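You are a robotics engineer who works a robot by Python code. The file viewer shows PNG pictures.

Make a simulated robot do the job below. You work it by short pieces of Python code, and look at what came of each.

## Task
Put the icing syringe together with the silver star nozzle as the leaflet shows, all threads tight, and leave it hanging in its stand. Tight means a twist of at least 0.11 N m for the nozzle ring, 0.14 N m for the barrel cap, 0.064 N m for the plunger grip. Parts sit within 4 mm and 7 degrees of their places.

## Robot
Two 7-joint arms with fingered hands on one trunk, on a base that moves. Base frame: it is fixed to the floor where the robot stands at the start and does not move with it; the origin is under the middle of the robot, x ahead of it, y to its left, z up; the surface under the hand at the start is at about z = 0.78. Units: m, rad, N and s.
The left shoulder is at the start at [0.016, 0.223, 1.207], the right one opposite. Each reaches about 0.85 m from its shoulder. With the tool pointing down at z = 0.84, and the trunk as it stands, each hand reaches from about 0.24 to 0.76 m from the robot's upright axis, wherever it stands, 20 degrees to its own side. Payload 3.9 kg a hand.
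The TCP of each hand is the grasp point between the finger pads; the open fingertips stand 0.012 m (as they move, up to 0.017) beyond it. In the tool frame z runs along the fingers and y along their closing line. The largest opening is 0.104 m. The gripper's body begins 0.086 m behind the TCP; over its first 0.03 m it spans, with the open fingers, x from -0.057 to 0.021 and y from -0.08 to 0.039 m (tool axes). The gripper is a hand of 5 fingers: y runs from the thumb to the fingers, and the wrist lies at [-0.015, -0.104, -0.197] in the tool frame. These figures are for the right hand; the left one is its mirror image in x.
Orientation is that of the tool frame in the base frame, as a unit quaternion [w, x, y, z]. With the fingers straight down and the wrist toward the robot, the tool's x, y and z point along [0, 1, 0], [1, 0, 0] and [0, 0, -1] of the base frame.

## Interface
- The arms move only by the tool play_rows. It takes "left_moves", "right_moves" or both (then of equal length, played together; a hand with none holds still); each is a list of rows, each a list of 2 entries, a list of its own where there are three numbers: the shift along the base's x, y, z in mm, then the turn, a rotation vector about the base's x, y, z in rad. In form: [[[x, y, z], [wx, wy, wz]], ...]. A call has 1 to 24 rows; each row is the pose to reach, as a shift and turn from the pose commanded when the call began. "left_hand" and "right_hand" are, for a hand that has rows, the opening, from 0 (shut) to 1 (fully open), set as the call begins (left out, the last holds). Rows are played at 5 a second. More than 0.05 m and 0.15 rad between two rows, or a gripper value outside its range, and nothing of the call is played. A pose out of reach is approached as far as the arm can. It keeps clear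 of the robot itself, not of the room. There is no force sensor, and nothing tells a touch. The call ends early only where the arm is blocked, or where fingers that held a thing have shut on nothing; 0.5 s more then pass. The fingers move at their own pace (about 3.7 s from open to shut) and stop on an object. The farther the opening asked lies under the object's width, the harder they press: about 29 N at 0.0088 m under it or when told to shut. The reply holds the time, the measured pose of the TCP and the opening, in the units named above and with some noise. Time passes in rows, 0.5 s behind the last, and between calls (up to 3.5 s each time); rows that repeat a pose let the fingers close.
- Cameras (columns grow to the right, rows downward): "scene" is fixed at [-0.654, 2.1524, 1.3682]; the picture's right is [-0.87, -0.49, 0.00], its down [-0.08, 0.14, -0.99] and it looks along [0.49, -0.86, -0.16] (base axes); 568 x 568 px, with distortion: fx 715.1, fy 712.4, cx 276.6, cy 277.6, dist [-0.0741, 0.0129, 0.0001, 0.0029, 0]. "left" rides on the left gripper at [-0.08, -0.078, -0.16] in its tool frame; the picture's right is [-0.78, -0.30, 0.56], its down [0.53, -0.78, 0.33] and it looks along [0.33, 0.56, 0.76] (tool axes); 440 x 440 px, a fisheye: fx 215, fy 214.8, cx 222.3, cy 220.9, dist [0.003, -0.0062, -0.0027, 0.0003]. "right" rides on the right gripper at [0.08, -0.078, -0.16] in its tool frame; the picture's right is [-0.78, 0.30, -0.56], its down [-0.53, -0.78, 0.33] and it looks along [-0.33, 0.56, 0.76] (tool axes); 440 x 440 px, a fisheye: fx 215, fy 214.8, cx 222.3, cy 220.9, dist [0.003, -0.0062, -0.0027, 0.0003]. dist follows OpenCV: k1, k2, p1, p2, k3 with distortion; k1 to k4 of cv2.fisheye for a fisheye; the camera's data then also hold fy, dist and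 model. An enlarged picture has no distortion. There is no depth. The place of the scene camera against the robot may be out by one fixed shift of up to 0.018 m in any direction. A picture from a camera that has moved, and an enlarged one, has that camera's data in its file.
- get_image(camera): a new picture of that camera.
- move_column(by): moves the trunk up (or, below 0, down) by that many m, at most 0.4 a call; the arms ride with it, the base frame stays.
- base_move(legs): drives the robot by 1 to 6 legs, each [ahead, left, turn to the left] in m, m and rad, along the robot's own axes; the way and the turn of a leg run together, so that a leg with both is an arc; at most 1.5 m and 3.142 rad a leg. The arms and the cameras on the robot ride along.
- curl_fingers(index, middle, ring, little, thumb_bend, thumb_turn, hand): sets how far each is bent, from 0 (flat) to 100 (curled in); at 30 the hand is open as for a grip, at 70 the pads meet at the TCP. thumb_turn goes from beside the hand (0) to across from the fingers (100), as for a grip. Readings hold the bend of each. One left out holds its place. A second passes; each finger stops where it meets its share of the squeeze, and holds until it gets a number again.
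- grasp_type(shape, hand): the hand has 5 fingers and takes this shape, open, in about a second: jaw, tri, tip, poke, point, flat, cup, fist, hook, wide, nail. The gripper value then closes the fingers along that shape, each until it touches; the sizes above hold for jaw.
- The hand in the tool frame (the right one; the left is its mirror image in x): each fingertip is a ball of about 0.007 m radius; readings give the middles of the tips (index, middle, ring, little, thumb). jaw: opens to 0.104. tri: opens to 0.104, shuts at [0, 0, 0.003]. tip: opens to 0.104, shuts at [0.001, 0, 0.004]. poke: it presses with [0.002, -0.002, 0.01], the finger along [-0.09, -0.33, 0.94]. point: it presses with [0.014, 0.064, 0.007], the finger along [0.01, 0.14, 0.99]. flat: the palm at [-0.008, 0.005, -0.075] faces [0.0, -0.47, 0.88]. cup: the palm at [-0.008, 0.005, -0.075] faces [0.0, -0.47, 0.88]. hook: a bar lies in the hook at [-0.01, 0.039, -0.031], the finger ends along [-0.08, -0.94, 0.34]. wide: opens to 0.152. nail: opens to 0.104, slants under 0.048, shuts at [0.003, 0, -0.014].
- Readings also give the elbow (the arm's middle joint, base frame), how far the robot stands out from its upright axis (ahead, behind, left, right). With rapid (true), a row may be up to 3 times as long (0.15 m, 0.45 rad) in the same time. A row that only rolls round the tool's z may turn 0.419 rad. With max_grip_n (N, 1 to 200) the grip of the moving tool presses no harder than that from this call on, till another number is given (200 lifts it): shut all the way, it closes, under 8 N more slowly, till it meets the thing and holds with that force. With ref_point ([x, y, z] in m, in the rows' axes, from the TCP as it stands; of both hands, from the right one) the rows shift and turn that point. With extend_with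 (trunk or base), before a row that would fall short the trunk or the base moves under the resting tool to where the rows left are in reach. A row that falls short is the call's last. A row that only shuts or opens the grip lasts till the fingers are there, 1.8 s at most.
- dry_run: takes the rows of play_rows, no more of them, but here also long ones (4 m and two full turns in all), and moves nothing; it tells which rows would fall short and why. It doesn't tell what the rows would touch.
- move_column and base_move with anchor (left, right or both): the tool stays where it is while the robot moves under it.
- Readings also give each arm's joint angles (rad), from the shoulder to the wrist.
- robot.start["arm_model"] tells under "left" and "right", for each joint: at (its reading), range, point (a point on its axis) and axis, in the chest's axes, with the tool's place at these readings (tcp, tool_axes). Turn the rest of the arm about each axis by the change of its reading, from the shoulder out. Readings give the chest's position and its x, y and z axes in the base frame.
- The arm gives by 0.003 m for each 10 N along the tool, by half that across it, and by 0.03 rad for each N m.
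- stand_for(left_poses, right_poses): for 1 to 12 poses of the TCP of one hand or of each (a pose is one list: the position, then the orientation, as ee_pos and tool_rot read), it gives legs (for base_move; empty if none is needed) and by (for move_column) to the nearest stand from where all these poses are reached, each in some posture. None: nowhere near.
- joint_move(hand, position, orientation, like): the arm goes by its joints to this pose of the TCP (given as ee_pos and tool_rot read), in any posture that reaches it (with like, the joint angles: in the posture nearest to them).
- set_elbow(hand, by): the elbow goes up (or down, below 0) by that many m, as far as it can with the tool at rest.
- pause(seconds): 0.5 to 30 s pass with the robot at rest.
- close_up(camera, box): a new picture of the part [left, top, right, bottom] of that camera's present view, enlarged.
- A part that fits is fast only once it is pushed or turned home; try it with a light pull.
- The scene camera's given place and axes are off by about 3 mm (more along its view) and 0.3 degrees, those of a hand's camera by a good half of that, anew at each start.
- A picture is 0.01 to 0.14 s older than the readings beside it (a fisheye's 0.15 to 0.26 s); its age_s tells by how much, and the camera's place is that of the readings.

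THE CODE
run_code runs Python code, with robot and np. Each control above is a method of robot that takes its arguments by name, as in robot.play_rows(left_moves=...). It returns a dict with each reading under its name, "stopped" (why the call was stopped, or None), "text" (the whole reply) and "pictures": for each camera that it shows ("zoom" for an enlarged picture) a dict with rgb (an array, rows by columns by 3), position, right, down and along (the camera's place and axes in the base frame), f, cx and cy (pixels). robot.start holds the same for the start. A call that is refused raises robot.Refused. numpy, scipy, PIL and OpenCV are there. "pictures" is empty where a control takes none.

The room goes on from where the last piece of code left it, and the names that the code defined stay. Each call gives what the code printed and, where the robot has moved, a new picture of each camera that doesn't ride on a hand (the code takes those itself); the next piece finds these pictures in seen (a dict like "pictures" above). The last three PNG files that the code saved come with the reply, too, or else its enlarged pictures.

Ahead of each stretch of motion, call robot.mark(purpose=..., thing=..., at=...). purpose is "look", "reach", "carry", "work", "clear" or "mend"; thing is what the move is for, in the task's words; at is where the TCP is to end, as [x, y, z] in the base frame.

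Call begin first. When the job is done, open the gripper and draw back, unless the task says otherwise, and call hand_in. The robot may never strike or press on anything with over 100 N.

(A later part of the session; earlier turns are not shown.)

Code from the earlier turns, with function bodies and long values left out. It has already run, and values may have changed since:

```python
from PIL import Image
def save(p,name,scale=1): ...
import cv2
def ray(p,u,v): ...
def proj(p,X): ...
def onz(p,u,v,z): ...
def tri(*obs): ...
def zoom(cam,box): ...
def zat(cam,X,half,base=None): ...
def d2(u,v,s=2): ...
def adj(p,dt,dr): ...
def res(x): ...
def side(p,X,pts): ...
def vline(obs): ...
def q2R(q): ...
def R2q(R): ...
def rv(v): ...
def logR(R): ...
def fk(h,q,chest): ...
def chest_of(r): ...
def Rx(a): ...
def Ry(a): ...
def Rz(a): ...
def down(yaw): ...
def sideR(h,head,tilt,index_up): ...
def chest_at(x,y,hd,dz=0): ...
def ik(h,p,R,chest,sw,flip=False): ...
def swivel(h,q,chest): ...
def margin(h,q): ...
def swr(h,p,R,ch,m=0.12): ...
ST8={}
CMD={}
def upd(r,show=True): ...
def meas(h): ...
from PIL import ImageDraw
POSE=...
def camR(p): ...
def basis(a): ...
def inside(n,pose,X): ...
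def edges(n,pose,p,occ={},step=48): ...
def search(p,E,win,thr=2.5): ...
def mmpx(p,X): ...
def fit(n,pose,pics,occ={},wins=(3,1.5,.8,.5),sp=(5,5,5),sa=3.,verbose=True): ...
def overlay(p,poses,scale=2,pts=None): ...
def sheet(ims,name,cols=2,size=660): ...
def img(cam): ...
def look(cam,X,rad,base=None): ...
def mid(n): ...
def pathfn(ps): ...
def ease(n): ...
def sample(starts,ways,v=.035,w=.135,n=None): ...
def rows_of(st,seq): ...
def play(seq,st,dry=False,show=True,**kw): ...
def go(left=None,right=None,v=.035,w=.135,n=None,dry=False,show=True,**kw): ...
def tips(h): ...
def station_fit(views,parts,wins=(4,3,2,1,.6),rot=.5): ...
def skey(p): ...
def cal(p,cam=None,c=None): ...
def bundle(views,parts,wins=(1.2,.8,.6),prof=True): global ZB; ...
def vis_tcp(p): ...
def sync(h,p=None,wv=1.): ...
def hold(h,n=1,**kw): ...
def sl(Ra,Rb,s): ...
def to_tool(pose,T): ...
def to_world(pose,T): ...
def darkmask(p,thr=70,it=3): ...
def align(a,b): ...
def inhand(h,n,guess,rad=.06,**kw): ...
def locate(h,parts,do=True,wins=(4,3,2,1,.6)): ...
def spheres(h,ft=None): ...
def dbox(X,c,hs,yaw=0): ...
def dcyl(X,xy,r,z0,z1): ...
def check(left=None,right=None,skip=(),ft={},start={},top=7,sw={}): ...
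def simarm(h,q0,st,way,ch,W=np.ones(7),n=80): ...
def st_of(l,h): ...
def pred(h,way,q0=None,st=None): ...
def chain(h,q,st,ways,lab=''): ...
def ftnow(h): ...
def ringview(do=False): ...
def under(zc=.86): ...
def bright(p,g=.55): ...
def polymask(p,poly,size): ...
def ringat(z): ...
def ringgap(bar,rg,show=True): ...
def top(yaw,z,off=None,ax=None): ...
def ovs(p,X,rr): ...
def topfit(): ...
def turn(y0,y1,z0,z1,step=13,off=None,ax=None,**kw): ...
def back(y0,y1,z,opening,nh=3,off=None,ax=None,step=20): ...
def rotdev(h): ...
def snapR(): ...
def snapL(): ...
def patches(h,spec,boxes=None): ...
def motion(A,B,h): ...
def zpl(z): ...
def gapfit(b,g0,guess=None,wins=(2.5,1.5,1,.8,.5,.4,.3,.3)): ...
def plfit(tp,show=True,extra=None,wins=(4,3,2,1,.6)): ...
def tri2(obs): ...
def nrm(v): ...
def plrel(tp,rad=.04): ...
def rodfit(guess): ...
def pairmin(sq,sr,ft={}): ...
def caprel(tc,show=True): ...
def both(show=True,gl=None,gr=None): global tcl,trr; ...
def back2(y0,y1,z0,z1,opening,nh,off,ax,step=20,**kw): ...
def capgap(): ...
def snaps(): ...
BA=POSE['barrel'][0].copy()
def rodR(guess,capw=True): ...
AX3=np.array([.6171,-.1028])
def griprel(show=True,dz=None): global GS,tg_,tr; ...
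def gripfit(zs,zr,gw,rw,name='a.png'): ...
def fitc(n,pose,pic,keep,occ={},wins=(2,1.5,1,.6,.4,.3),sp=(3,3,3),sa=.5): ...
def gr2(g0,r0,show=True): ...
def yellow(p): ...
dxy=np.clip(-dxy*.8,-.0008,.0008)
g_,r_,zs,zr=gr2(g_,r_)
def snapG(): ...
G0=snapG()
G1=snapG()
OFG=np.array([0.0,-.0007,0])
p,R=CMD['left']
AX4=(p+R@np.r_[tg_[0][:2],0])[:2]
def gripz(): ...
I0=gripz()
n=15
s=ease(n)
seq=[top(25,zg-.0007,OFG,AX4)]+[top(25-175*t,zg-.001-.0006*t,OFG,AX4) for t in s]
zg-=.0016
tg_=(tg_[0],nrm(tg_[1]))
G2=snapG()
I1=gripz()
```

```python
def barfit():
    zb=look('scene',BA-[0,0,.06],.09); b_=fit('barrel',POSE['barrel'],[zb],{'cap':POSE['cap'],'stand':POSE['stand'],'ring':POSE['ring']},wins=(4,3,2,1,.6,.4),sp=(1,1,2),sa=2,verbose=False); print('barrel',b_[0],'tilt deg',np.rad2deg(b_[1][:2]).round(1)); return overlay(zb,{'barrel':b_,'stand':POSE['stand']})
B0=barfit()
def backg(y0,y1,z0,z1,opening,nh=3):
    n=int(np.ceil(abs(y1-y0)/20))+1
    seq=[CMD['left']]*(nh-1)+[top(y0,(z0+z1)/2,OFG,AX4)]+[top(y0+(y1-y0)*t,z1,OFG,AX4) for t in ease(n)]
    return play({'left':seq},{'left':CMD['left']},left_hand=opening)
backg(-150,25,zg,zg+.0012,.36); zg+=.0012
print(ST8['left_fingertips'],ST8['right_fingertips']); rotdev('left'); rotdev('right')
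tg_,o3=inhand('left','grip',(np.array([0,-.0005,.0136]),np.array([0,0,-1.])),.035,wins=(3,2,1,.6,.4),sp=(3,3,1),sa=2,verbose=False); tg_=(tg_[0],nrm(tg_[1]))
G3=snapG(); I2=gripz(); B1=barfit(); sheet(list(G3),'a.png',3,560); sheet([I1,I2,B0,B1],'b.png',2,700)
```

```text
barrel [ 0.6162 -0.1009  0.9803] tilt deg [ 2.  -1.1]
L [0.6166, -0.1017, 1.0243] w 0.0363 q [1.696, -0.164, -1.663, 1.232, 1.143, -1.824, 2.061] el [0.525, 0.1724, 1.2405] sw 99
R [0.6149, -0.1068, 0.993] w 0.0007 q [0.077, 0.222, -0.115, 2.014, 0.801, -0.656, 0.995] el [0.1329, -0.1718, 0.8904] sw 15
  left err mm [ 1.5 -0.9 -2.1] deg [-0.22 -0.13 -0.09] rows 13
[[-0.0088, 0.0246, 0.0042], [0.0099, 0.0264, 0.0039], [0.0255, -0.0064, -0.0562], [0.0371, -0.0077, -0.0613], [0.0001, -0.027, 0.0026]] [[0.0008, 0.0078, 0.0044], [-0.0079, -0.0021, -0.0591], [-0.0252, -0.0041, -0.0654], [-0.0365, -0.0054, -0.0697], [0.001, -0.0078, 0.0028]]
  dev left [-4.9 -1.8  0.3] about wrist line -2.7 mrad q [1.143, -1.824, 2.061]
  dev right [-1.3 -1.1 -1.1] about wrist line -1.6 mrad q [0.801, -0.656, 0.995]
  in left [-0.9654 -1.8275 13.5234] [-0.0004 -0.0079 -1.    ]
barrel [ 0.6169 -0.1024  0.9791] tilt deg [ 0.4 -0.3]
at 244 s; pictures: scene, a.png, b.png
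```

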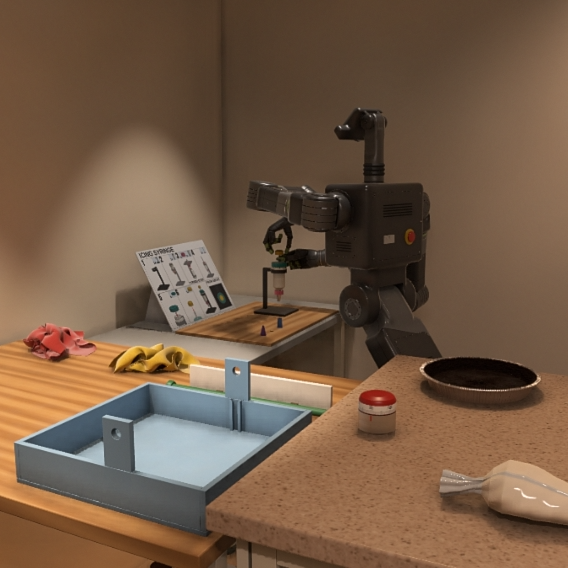

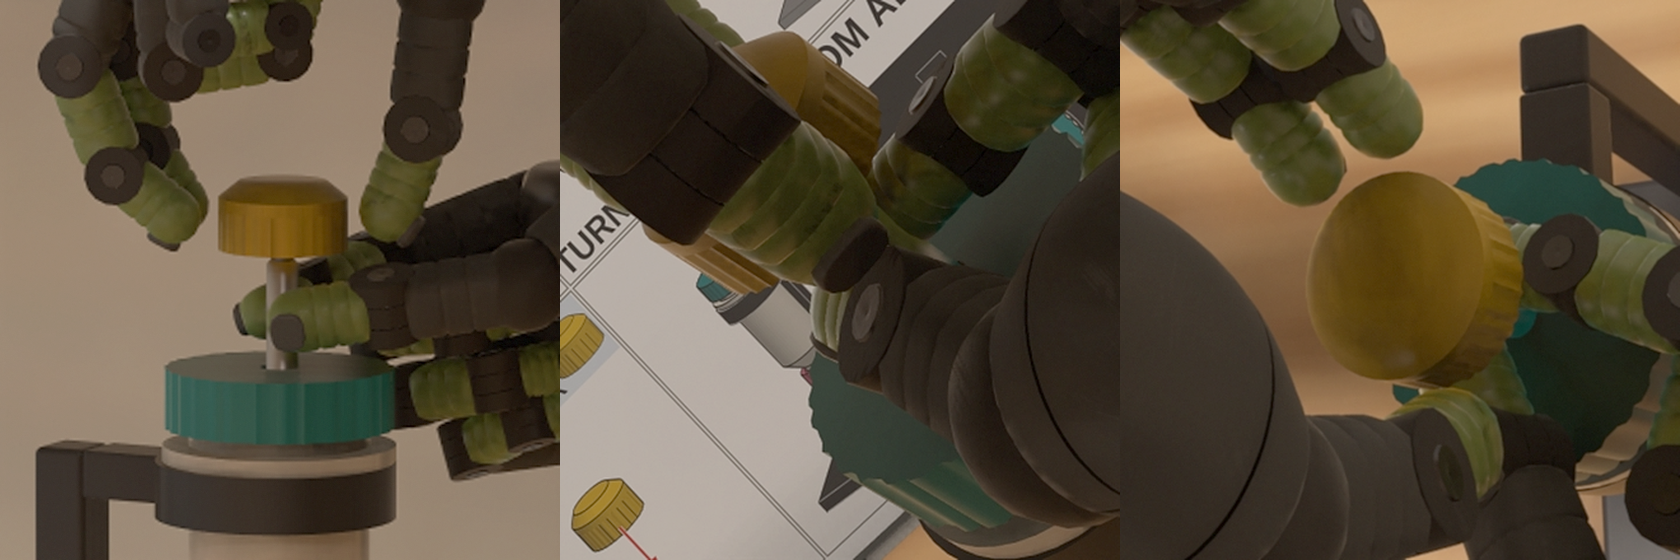

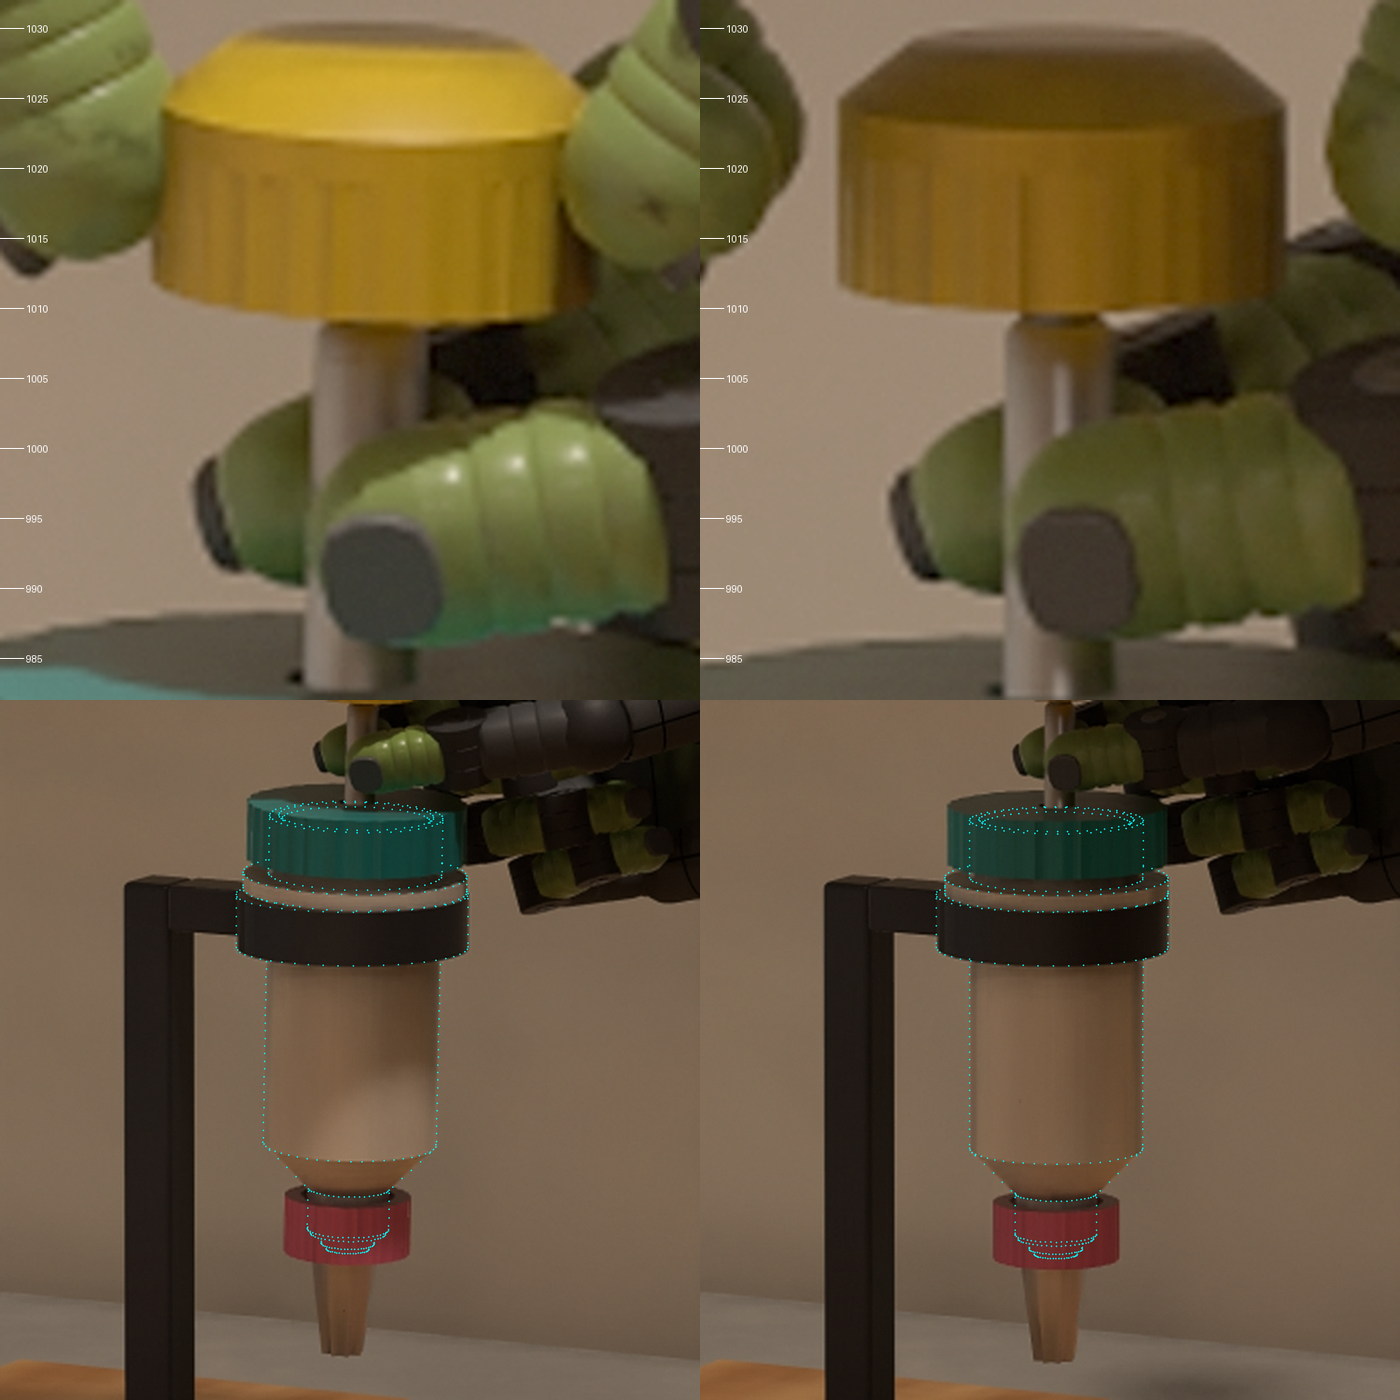

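```python
C0=np.array([-.0004,-.0011]); C1=np.array([.0019,-.0006])
def topg(y,z): s=(25-y)/175; return top(y,z,OFG,AX4+C0*(1-s)+C1*s)
def turng(y0,y1,z0,z1,step=13,**kw):
    n=int(np.ceil(abs(y1-y0)/step))+1
    return play({'left':[topg(y0+(y1-y0)*t,z0+(z1-z0)*t) for t in ease(n)]},{'left':CMD['left']},**kw)
def backg(y0,y1,z0,z1,opening,nh=3):
    n=int(np.ceil(abs(y1-y0)/20))+1
    seq=[CMD['left']]*(nh-1)+[topg(y0,(z0+z1)/2)]+[topg(y0+(y1-y0)*t,z1) for t in ease(n)]
    return play({'left':seq},{'left':CMD['left']},left_hand=opening)
def status(guess=None):
    global tg_
    print(ST8['left_grip_width'],ST8['left_fingertips'][:2],ST8['left_fingertips'][4],'|',ST8['right_grip_width'],ST8['right_fingertips'][0],ST8['right_fingertips'][4]); rotdev('left'); rotdev('right')
    tg_,o3=inhand('left','grip',guess or (np.array([0,-.001,.0136]),np.array([0,0,-1.])),.035,wins=(3,2,1,.6,.4),sp=(3,3,1),sa=2,verbose=False); tg_=(tg_[0],nrm(tg_[1])); barfit()
    return snapG(),gripz()
play({'left':[topg(25,zg+.0003)]*4},{'left':CMD['left']},left_hand=0,max_grip_n=5,show=False); zg+=.0003
G4,I4=status()
turng(25,-150,zg,zg-.0006); zg-=.0006
G5,I5=status(); sheet(list(G4)+list(G5),'a.png',3,560); sheet([I4,I5],'b.png',2,750)
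```

```text
0.0228 [[-0.0097, 0.02, 0.005], [0.0088, 0.0188, 0.004]] [0.0002, -0.0216, 0.0035] | 0.0007 [0.0008, 0.0078, 0.0044] [0.001, -0.0078, 0.0028]
  dev left [-3.   0.8 -2.6] about wrist line 1.0 mrad q [1.143, -1.824, 2.058]
  dev right [-3.1 -1.3 -3.1] about wrist line -3.2 mrad q [0.803, -0.656, 0.995]
  in left [-0.6215 -0.1259 13.3451] [ 0.008  -0.0101 -0.9999]
barrel [ 0.6169 -0.1023  0.9791] tilt deg [ 0.4 -0.4]
L [0.6167, -0.1051, 1.0229] w 0.0248 q [1.559, -0.145, -1.374, 0.564, 2.037, -1.672, -1.573] el [0.5301, 0.1779, 1.1999] sw 79
R [0.6146, -0.1063, 0.9933] w 0.0007 q [0.075, 0.222, -0.113, 2.019, 0.801, -0.658, 0.997] el [0.1329, -0.1718, 0.8904] sw 15
  left err mm [ 0.9 -3.  -3.2] deg [-0.18  0.37 -0.26] rows 15
0.0248 [[-0.0092, 0.0194, 0.0056], [0.008, 0.0186, 0.0047]] [-0.0005, -0.0211, 0.0032] | 0.0007 [0.0005, 0.0075, 0.0039] [0.001, -0.0078, 0.0028]
  dev left [-3.1  3.7 -3.1] about wrist line 3.4 mrad q [2.037, -1.672, -1.573]
  dev right [-3.1 -1.4 -2.7] about wrist line -3.2 mrad q [0.801, -0.658, 0.997]
  in left [ 0.6347 -0.932  13.023 ] [-0.0113  0.0001 -0.9999]
barrel [ 0.6166 -0.1022  0.9793] tilt deg [ 0.5 -0.6]
at 249 s; pictures: scene, a.png, b.png
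```

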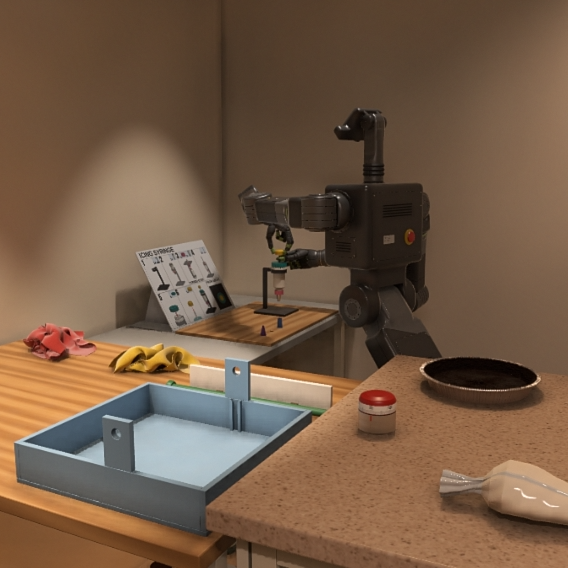

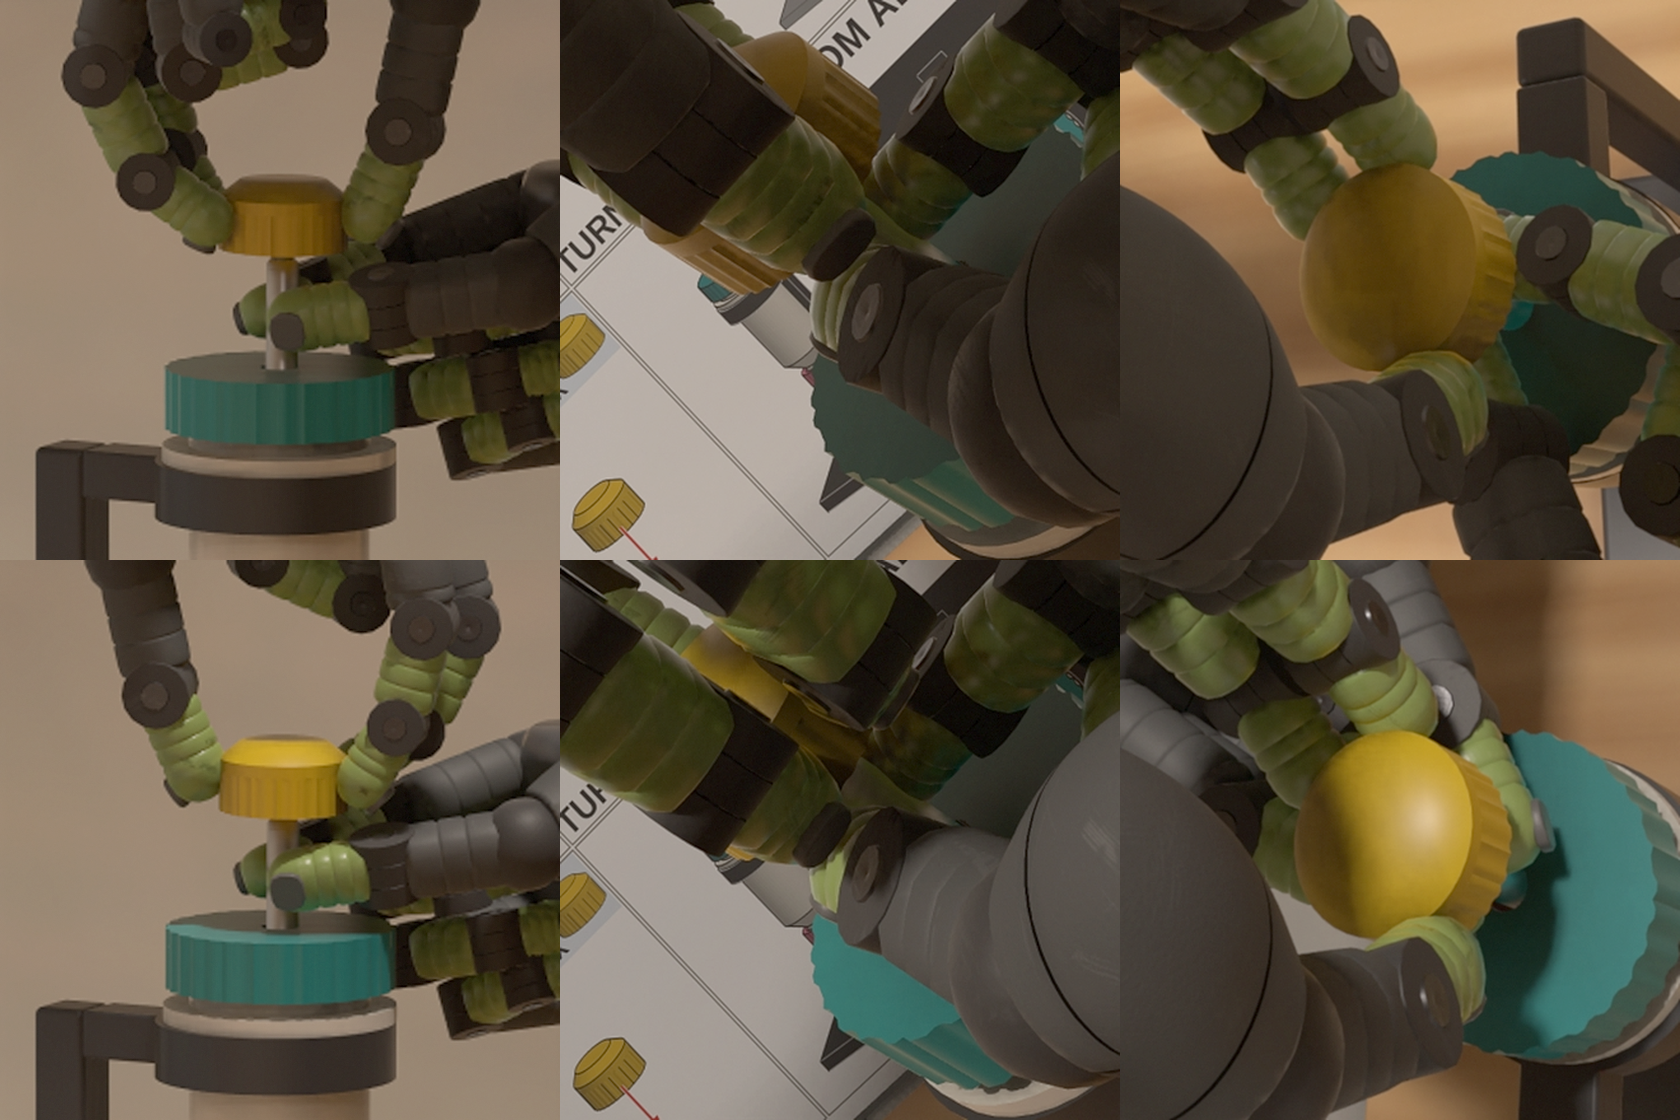

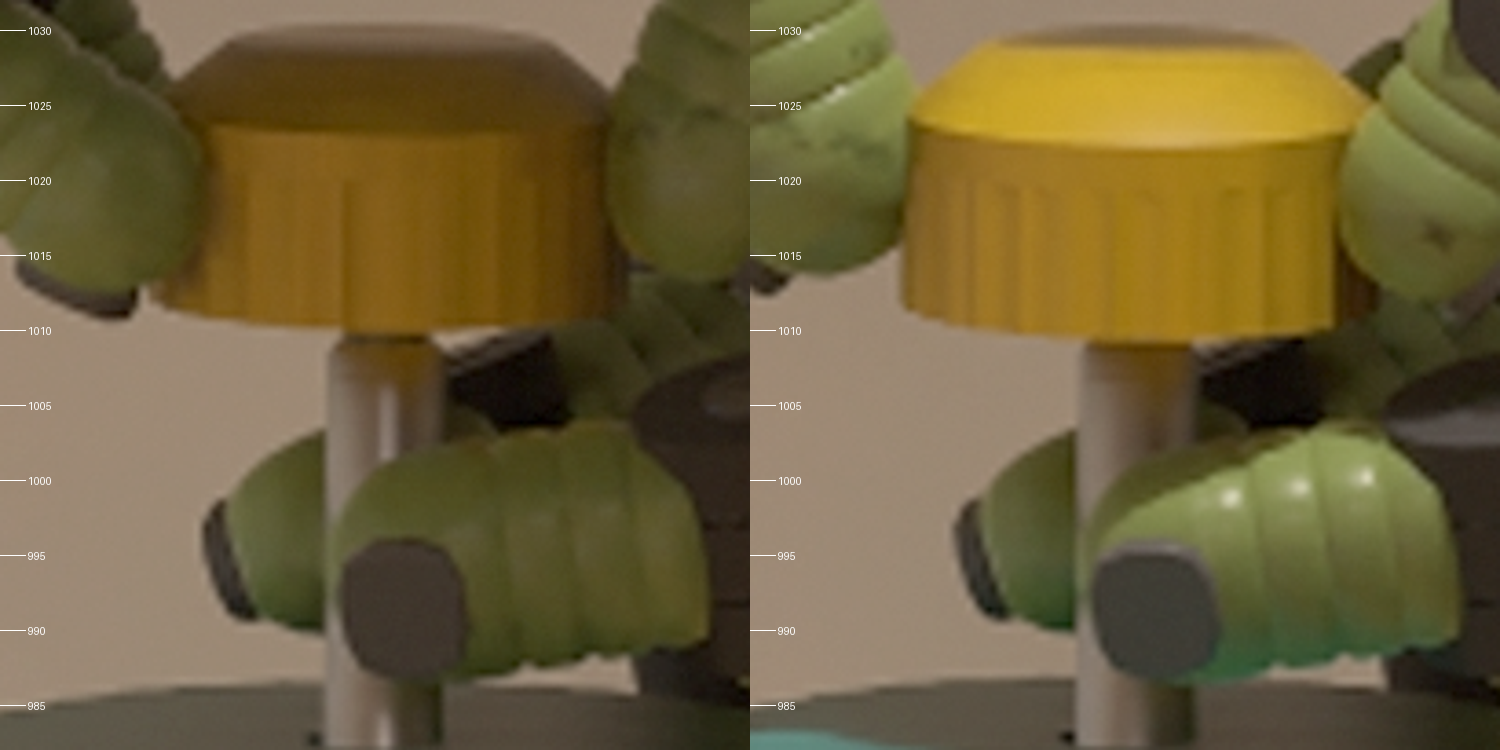

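```python
def strip():
    p0=img('left'); T=vis_tcp(p0); o,a=to_world(tg_,T); z=look('left',o+a*.006,.022,p0); q=cal(z); im=np.asarray(z['rgb']).astype(float)
    th=np.deg2rad(np.linspace(150,260,880)); hh=np.linspace(.0135,-.003,120)
    X=o+(np.cos(th)[None,:,None]*T[1][:,0]+np.sin(th)[None,:,None]*T[1][:,1])*.0157+hh[:,None,None]*a
    uv=proj(q,X.reshape(-1,3)).reshape(120,880,2).astype(np.float32); s=cv2.remap(im.astype(np.float32),uv[...,0],uv[...,1],cv2.INTER_CUBIC)
    s=s/ (cv2.GaussianBlur(s[30:90,:,0].mean(0)[None,:],(0,0),60)[0][None,:,None]+5)*150; s=150+(s-150)*1.0
    g=s[...,0]; g=np.clip(128+(g-150)*5,0,255); return np.r_[np.clip(s,0,255),np.stack([g]*3,2)].astype(np.uint8)
def edgez(I):
    a=cv2.GaussianBlur(np.asarray(I).astype(float),(0,0),2); b=a[...,2]/(a[...,0]+1)
    def e(col,y0,y1,ch,sg):
        pr=ch[y0:y1,col[0]:col[1]].mean(1); d=np.gradient(pr)*sg; k=d.argmax(); w=np.clip(d[max(0,k-8):k+9]-d[k]*.4,0,None); return y0+max(0,k-8)+(w*np.arange(len(w))).sum()/w.sum()
    gb=e((260,310),300,380,b,1); gl=e((175,200),280,370,b,1); nb=e((222,245),590,660,a[...,0],1); tb=e((465,480),650,705,b,1)
    print('  grip edge %.2f / %.2f  index nail %.2f  diff %.2f / %.2f'%(1032-gb/15,1032-gl/15,1032-nb/15,(nb-gb)/15,(nb-gl)/15))
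for I in(I0,I1,I2,I4,I5): edgez(I)
backg(-150,25,zg,zg+.0006,.36); zg+=.0006
hold('left',1,left_hand=0,max_grip_n=5)
G6,I6=status(); edgez(I6); S6=strip()
turng(25,-57.5,zg,zg-.0003); zg-=.0003
G7,I7=status(); edgez(I7); S7=strip()
sheet(list(G6)+list(G7),'a.png',3,560); sheet([I6,I7],'b.png',2,750); Image.fromarray(np.r_[S6,S7]).save('c.png')
```

```text
grip edge 1010.32 / 1011.31  index nail 990.67  diff 19.66 / 20.65
  grip edge 1009.69 / 1011.13  index nail 991.54  diff 18.15 / 19.59
  grip edge 1010.05 / 1010.80  index nail 990.68  diff 19.37 / 20.12
  grip edge 1010.31 / 1011.30  index nail 990.91  diff 19.40 / 20.39
  grip edge 1009.71 / 1010.74  index nail 991.04  diff 18.67 / 19.70
L [0.6143, -0.1024, 1.0242] w 0.0372 q [1.698, -0.173, -1.655, 1.222, 1.143, -1.834, 2.051] el [0.5246, 0.173, 1.2385] sw 99
R [0.6149, -0.1065, 0.9932] w 0.0007 q [0.079, 0.22, -0.112, 2.019, 0.798, -0.663, 1.0] el [0.1335, -0.1726, 0.8899] sw 15
  left err mm [-0.4 -0.5 -2.5] deg [ 0.03  0.25 -0.09] rows 13
left t 254.3 w 0.0273 [59.0, 60.0, 98.0, 99.0, 59.0, 100.0] [[-0.0088, 0.0206, 0.004], [0.0092, 0.0201, 0.0036], [0.0254, -0.0068, -0.0601], [0.0358, -0.0076, -0.0656], [0.0003, -0.0208, 0.0036]] [0.6141, -0.1033, 1.0241]
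0.0273 [[-0.0088, 0.0206, 0.004], [0.0092, 0.0201, 0.0036]] [0.0003, -0.0208, 0.0036] | 0.0007 [0.0013, 0.0076, 0.004] [0.0002, -0.0087, 0.0025]
  dev left [1.1 3.  0.2] about wrist line 0.7 mrad q [1.141, -1.834, 2.049]
  dev right [-2.6 -0.7 -2.5] about wrist line -2.5 mrad q [0.799, -0.663, 1.0]
  in left [ 0.021   0.2733 13.7389] [ 0.0029 -0.006  -1.    ]
barrel [ 0.6169 -0.1024  0.9791] tilt deg [ 0.3 -0.4]
  grip edge 1009.23 / 1010.17  index nail 990.76  diff 18.47 / 19.40
L [0.6156, -0.1032, 1.0255] w 0.0245 q [1.63, 0.234, -1.571, 1.567, 1.203, -1.073, 0.721] el [0.5652, 0.2954, 1.2181] sw 92
R [0.6149, -0.1069, 0.9934] w 0.0006 q [0.077, 0.223, -0.112, 2.018, 0.803, -0.658, 0.997] el [0.1317, -0.1729, 0.8908] sw 15
  left err mm [ 0.  -0.6 -0.9] deg [ 0.33  0.1  -0.09] rows 8
0.0245 [[-0.0084, 0.0212, 0.0032], [0.0091, 0.0192, 0.0037]] [0.0008, -0.0207, 0.003] | 0.0006 [0.0013, 0.0076, 0.004] [0.0002, -0.0087, 0.0025]
  dev left [ 8.1  3.2 -0.3] about wrist line 0.4 mrad q [1.203, -1.073, 0.721]
  dev right [-2.8 -1.3 -3.3] about wrist line -2.9 mrad q [0.803, -0.658, 0.997]
  in left [ 0.0972 -0.4046 13.5477] [-0.0097 -0.0126 -0.9999]
barrel [ 0.6173 -0.1018  0.9794] tilt deg [ 0.9 -0.3]
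  grip edge 1009.54 / 1010.53  index nail 991.06  diff 18.47 / 19.47
at 256 s; pictures: scene, a.png, b.png, c.png
```

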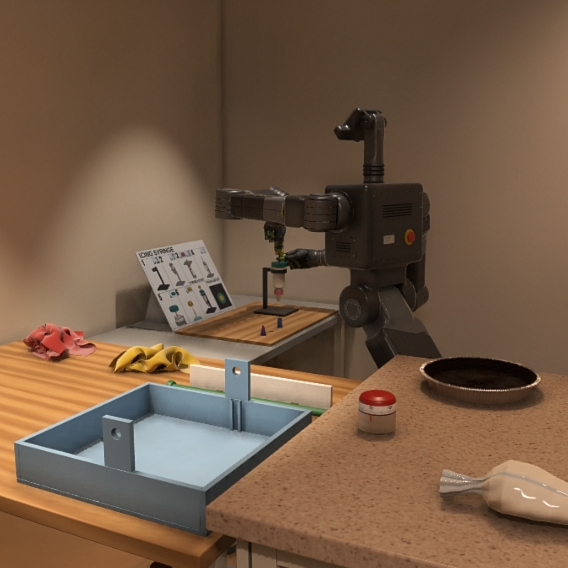

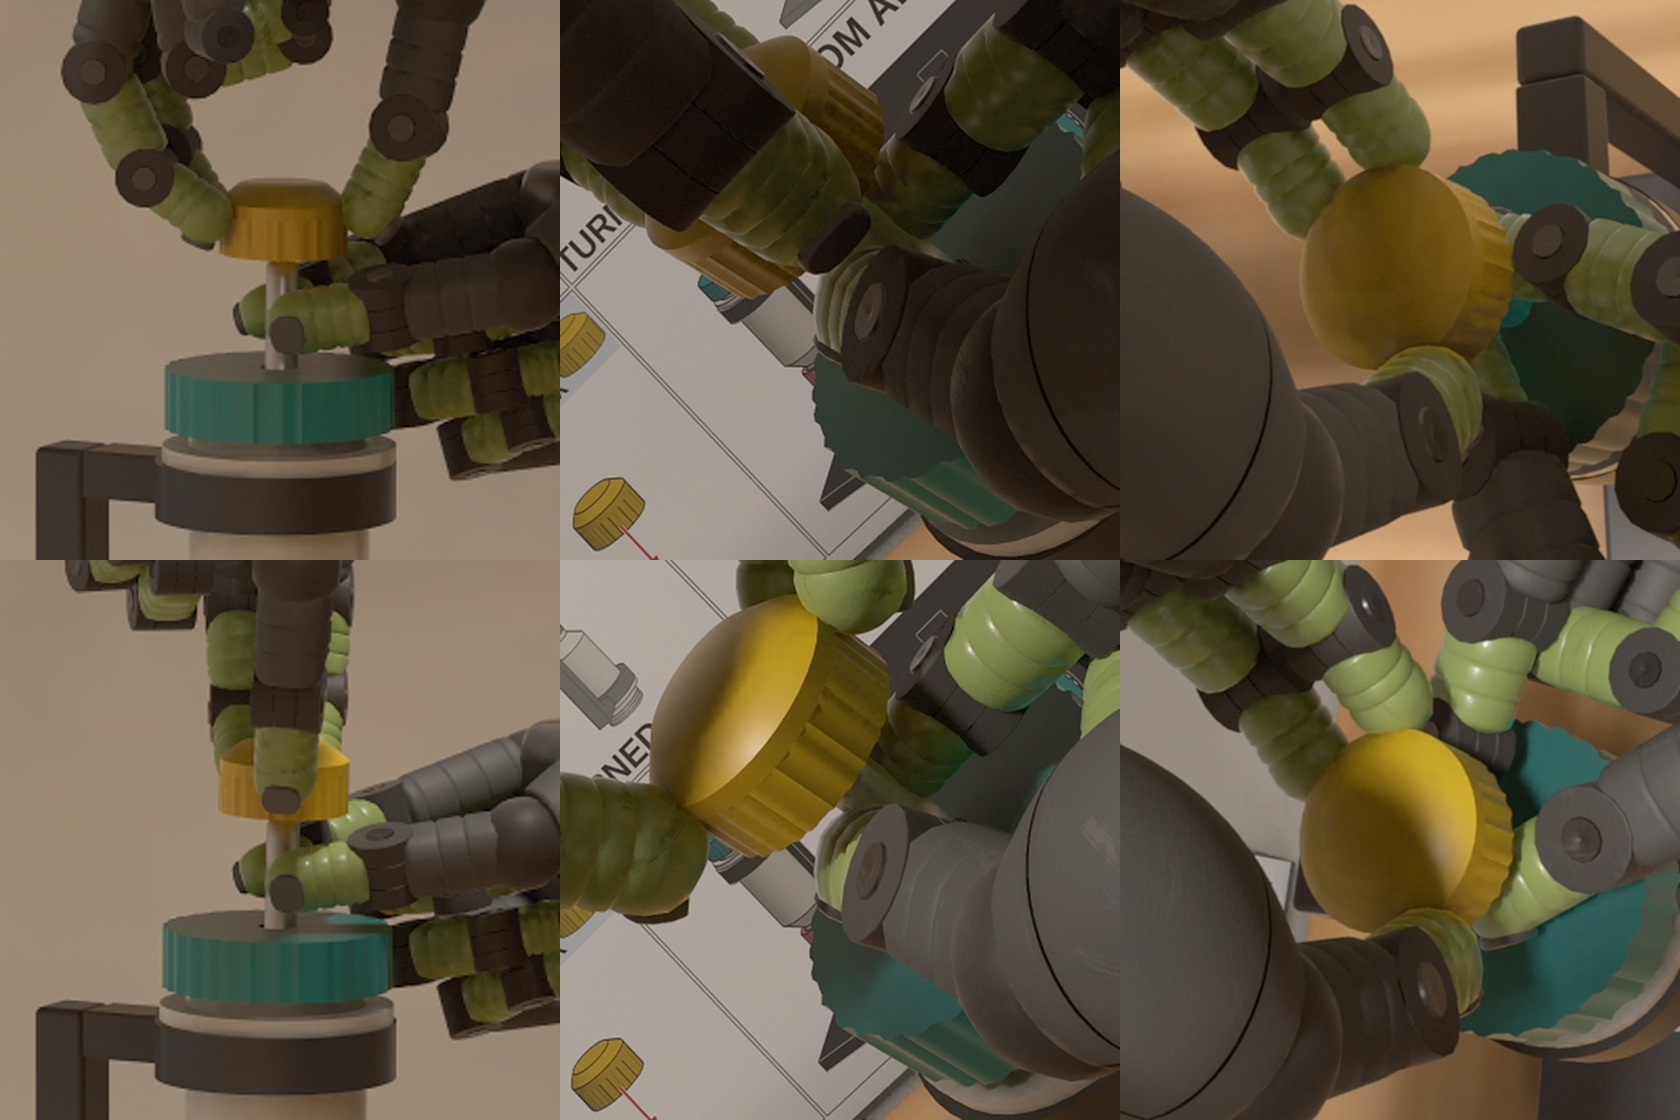

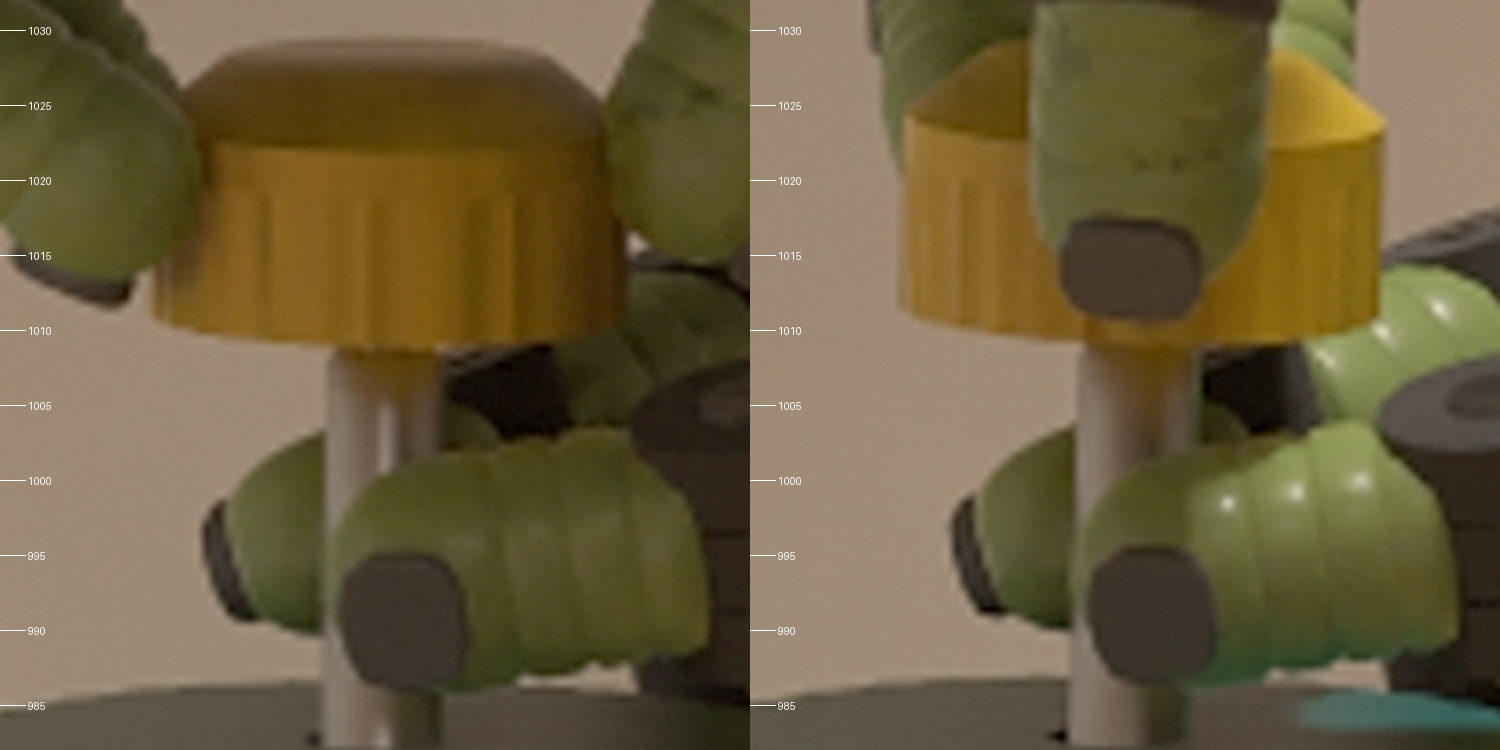

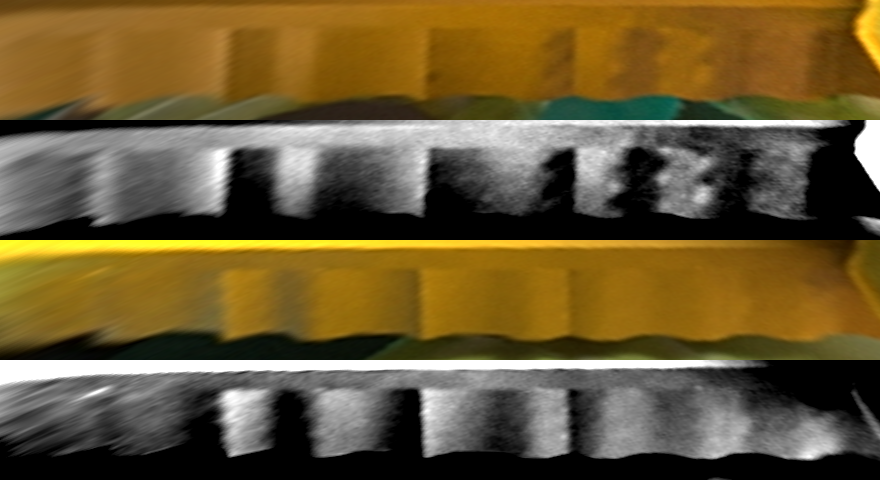

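```python
def snapF(): return bright(zoom('right',[195,225,255,285]),.6)
F7=snapF()
turng(-57.5,-110,zg,zg-.0004); zg-=.0004
G8,I8=status(); edgez(I8); S8=strip(); F8=snapF()
sheet(list(G8)+[F7,F8],'a.png',3,560); sheet([I7,I8],'b.png',2,750); Image.fromarray(np.r_[S7,S8]).save('c.png')
```

```text
L [0.6164, -0.1035, 1.0244] w 0.0245 q [1.508, 0.168, -1.377, 1.192, 1.817, -1.183, -0.675] el [0.5661, 0.2768, 1.1825] sw 79
R [0.6146, -0.1068, 0.9932] w 0.0006 q [0.077, 0.223, -0.112, 2.019, 0.801, -0.66, 0.998] el [0.1314, -0.1706, 0.8913] sw 15
  left err mm [ 0.8 -1.  -1.6] deg [-0.11  0.02  0.08] rows 6
0.0245 [[-0.0084, 0.0212, 0.0032], [0.0091, 0.0192, 0.0037]] [0.0008, -0.0207, 0.003] | 0.0006 [0.0013, 0.0076, 0.004] [0.0002, -0.0087, 0.0025]
  dev left [-1.2  0.7  0.7] about wrist line -0.6 mrad q [1.817, -1.183, -0.675]
  dev right [-3.  -0.7 -3.2] about wrist line -2.9 mrad q [0.801, -0.66, 0.998]
  in left [ 0.2244 -0.7179 13.695 ] [-0.0161  0.0028 -0.9999]
barrel [ 0.6169 -0.1018  0.9797] tilt deg [ 1.2 -0.3]
  grip edge 1008.80 / 1010.16  index nail 990.91  diff 17.90 / 19.25
at 258 s; pictures: scene, a.png, b.png, c.png
```

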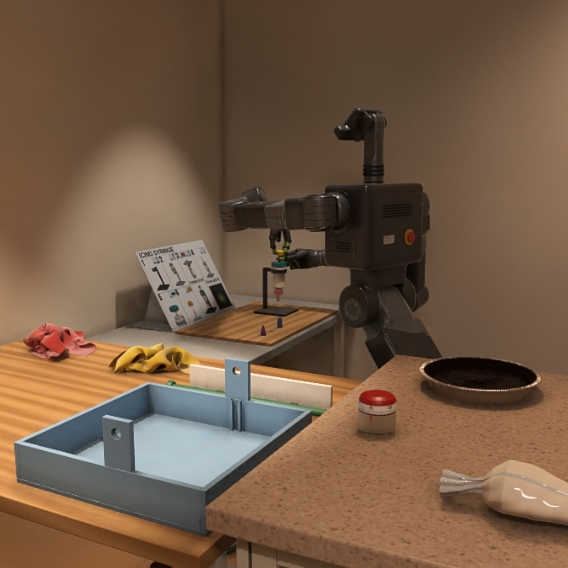

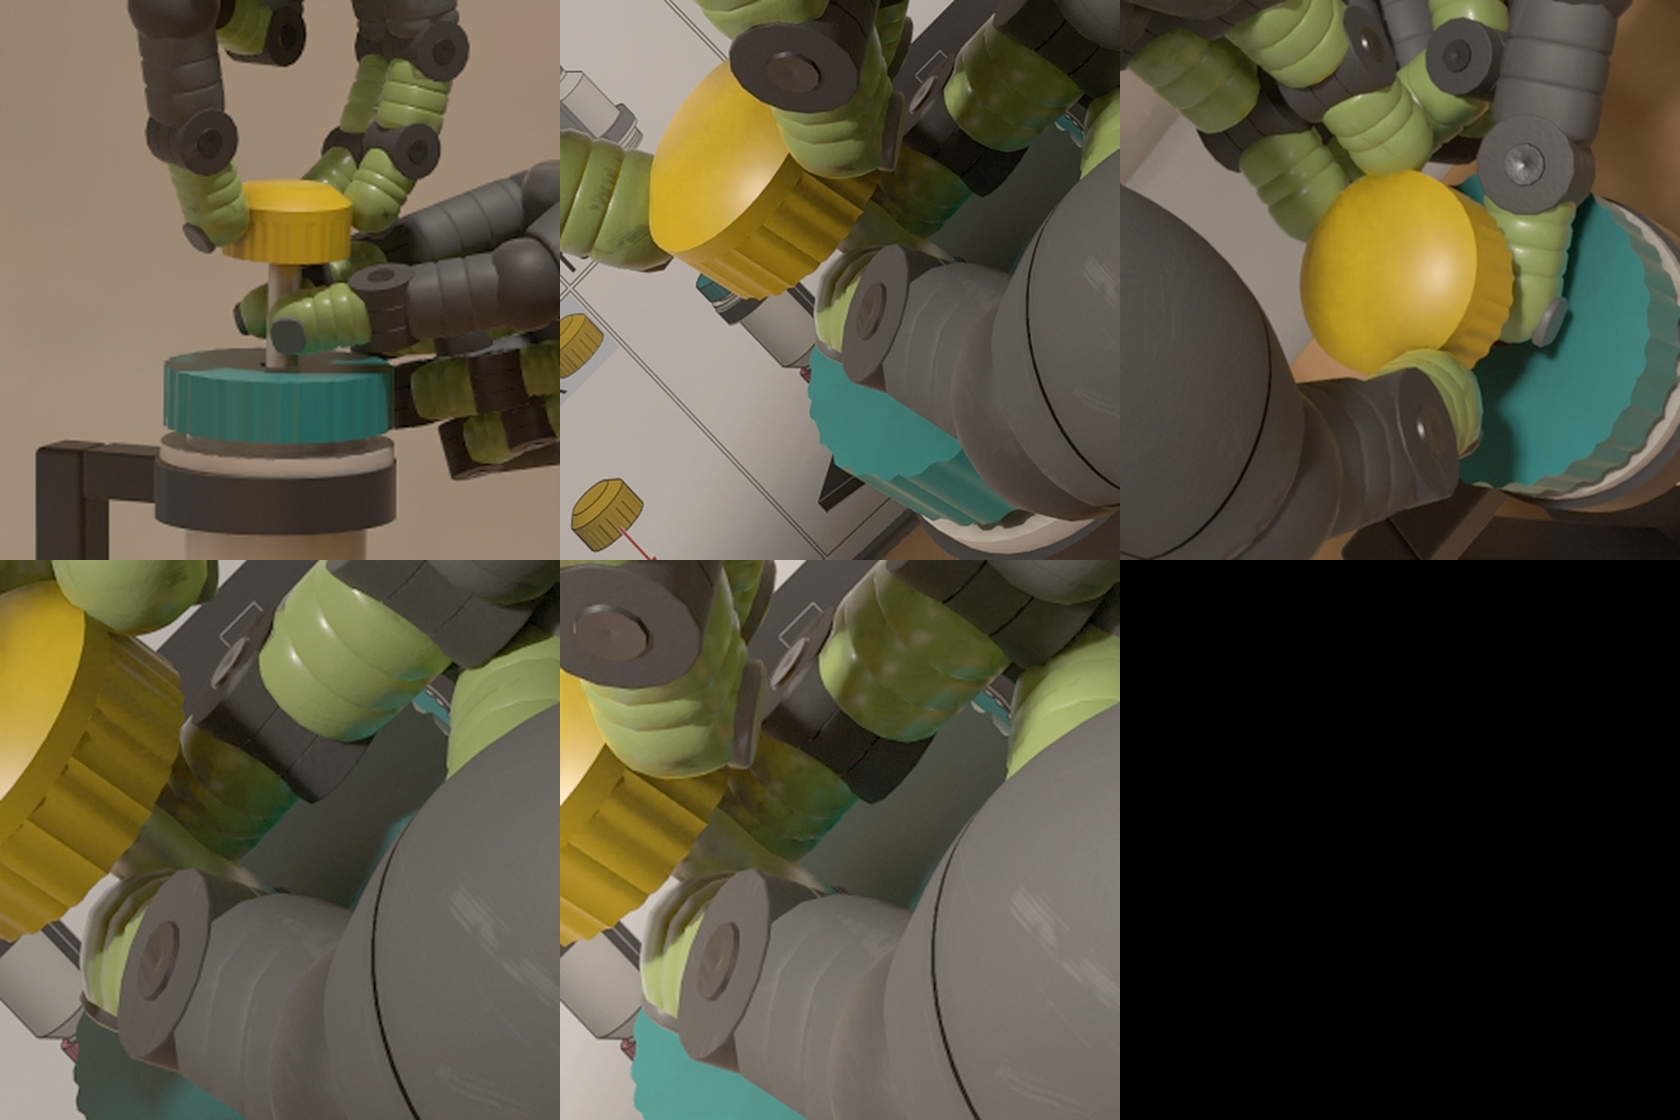

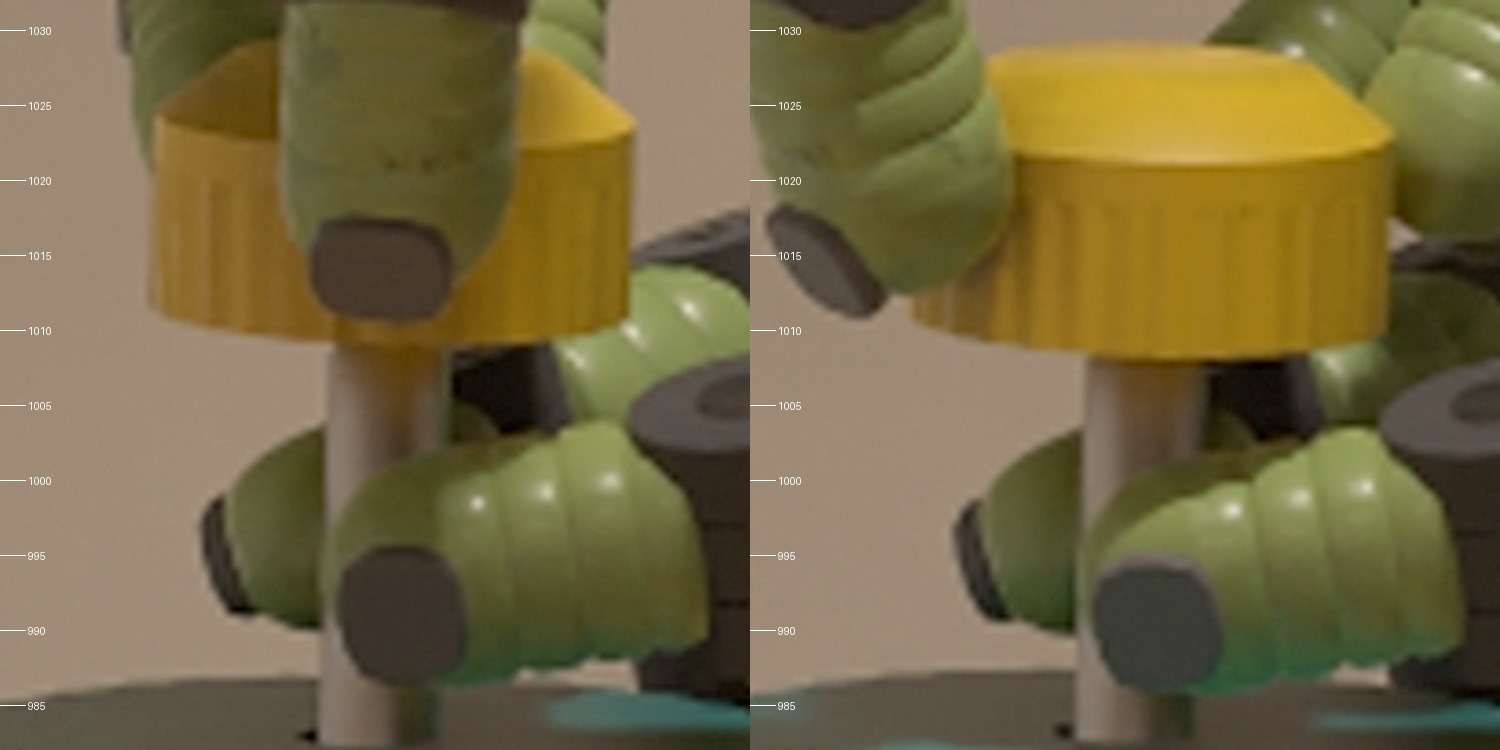

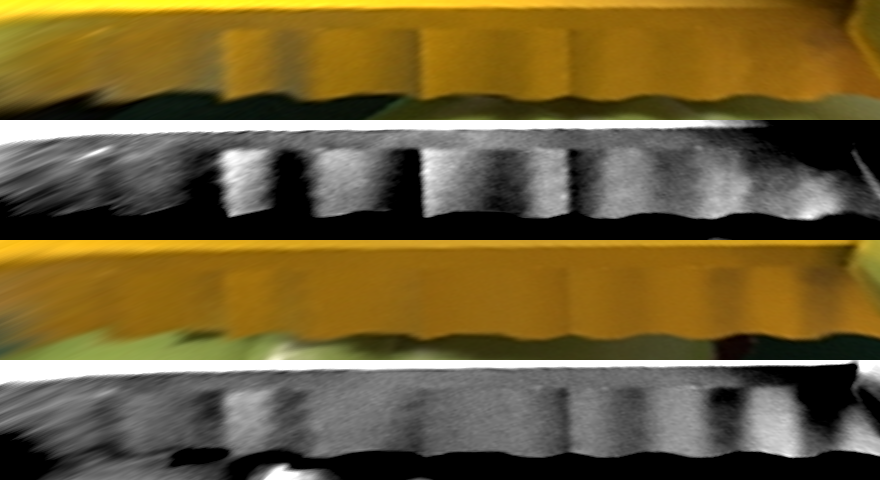

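```python
turng(-110,-150,zg,zg-.0002); zg-=.0002
G9,I9=status(); edgez(I9); S9=strip(); F9=snapF()
sheet(list(G9)+[F8,F9],'a.png',3,560); sheet([I8,I9],'b.png',2,750); Image.fromarray(np.r_[S8,S9]).save('c.png')
```

```text
L [0.6167, -0.1035, 1.024] w 0.0252 q [1.567, -0.143, -1.401, 0.564, 2.065, -1.665, -1.576] el [0.5328, 0.1767, 1.202] sw 81
R [0.6146, -0.1065, 0.9931] w 0.0006 q [0.077, 0.222, -0.112, 2.019, 0.801, -0.66, 0.998] el [0.1314, -0.1706, 0.8913] sw 15
  left err mm [ 0.9 -1.4 -1.8] deg [ 0.02  0.26 -0.16] rows 5
0.0252 [[-0.0077, 0.0211, 0.0037], [0.0091, 0.0192, 0.0037]] [-0.0008, -0.0208, 0.003] | 0.0006 [0.0013, 0.0076, 0.004] [0.0002, -0.0087, 0.0025]
  dev left [-1.5  1.3 -2.9] about wrist line 3.0 mrad q [2.065, -1.665, -1.576]
  dev right [-2.8 -0.5 -2.8] about wrist line -2.7 mrad q [0.801, -0.66, 0.998]
  in left [ 0.2293 -0.791  13.5014] [-0.0096  0.0125 -0.9999]
barrel [ 0.6166 -0.1017  0.9796] tilt deg [ 0.9 -0.8]
  grip edge 1008.31 / 1009.44  index nail 990.65  diff 17.65 / 18.79
at 259 s; pictures: scene, a.png, b.png, c.png
```

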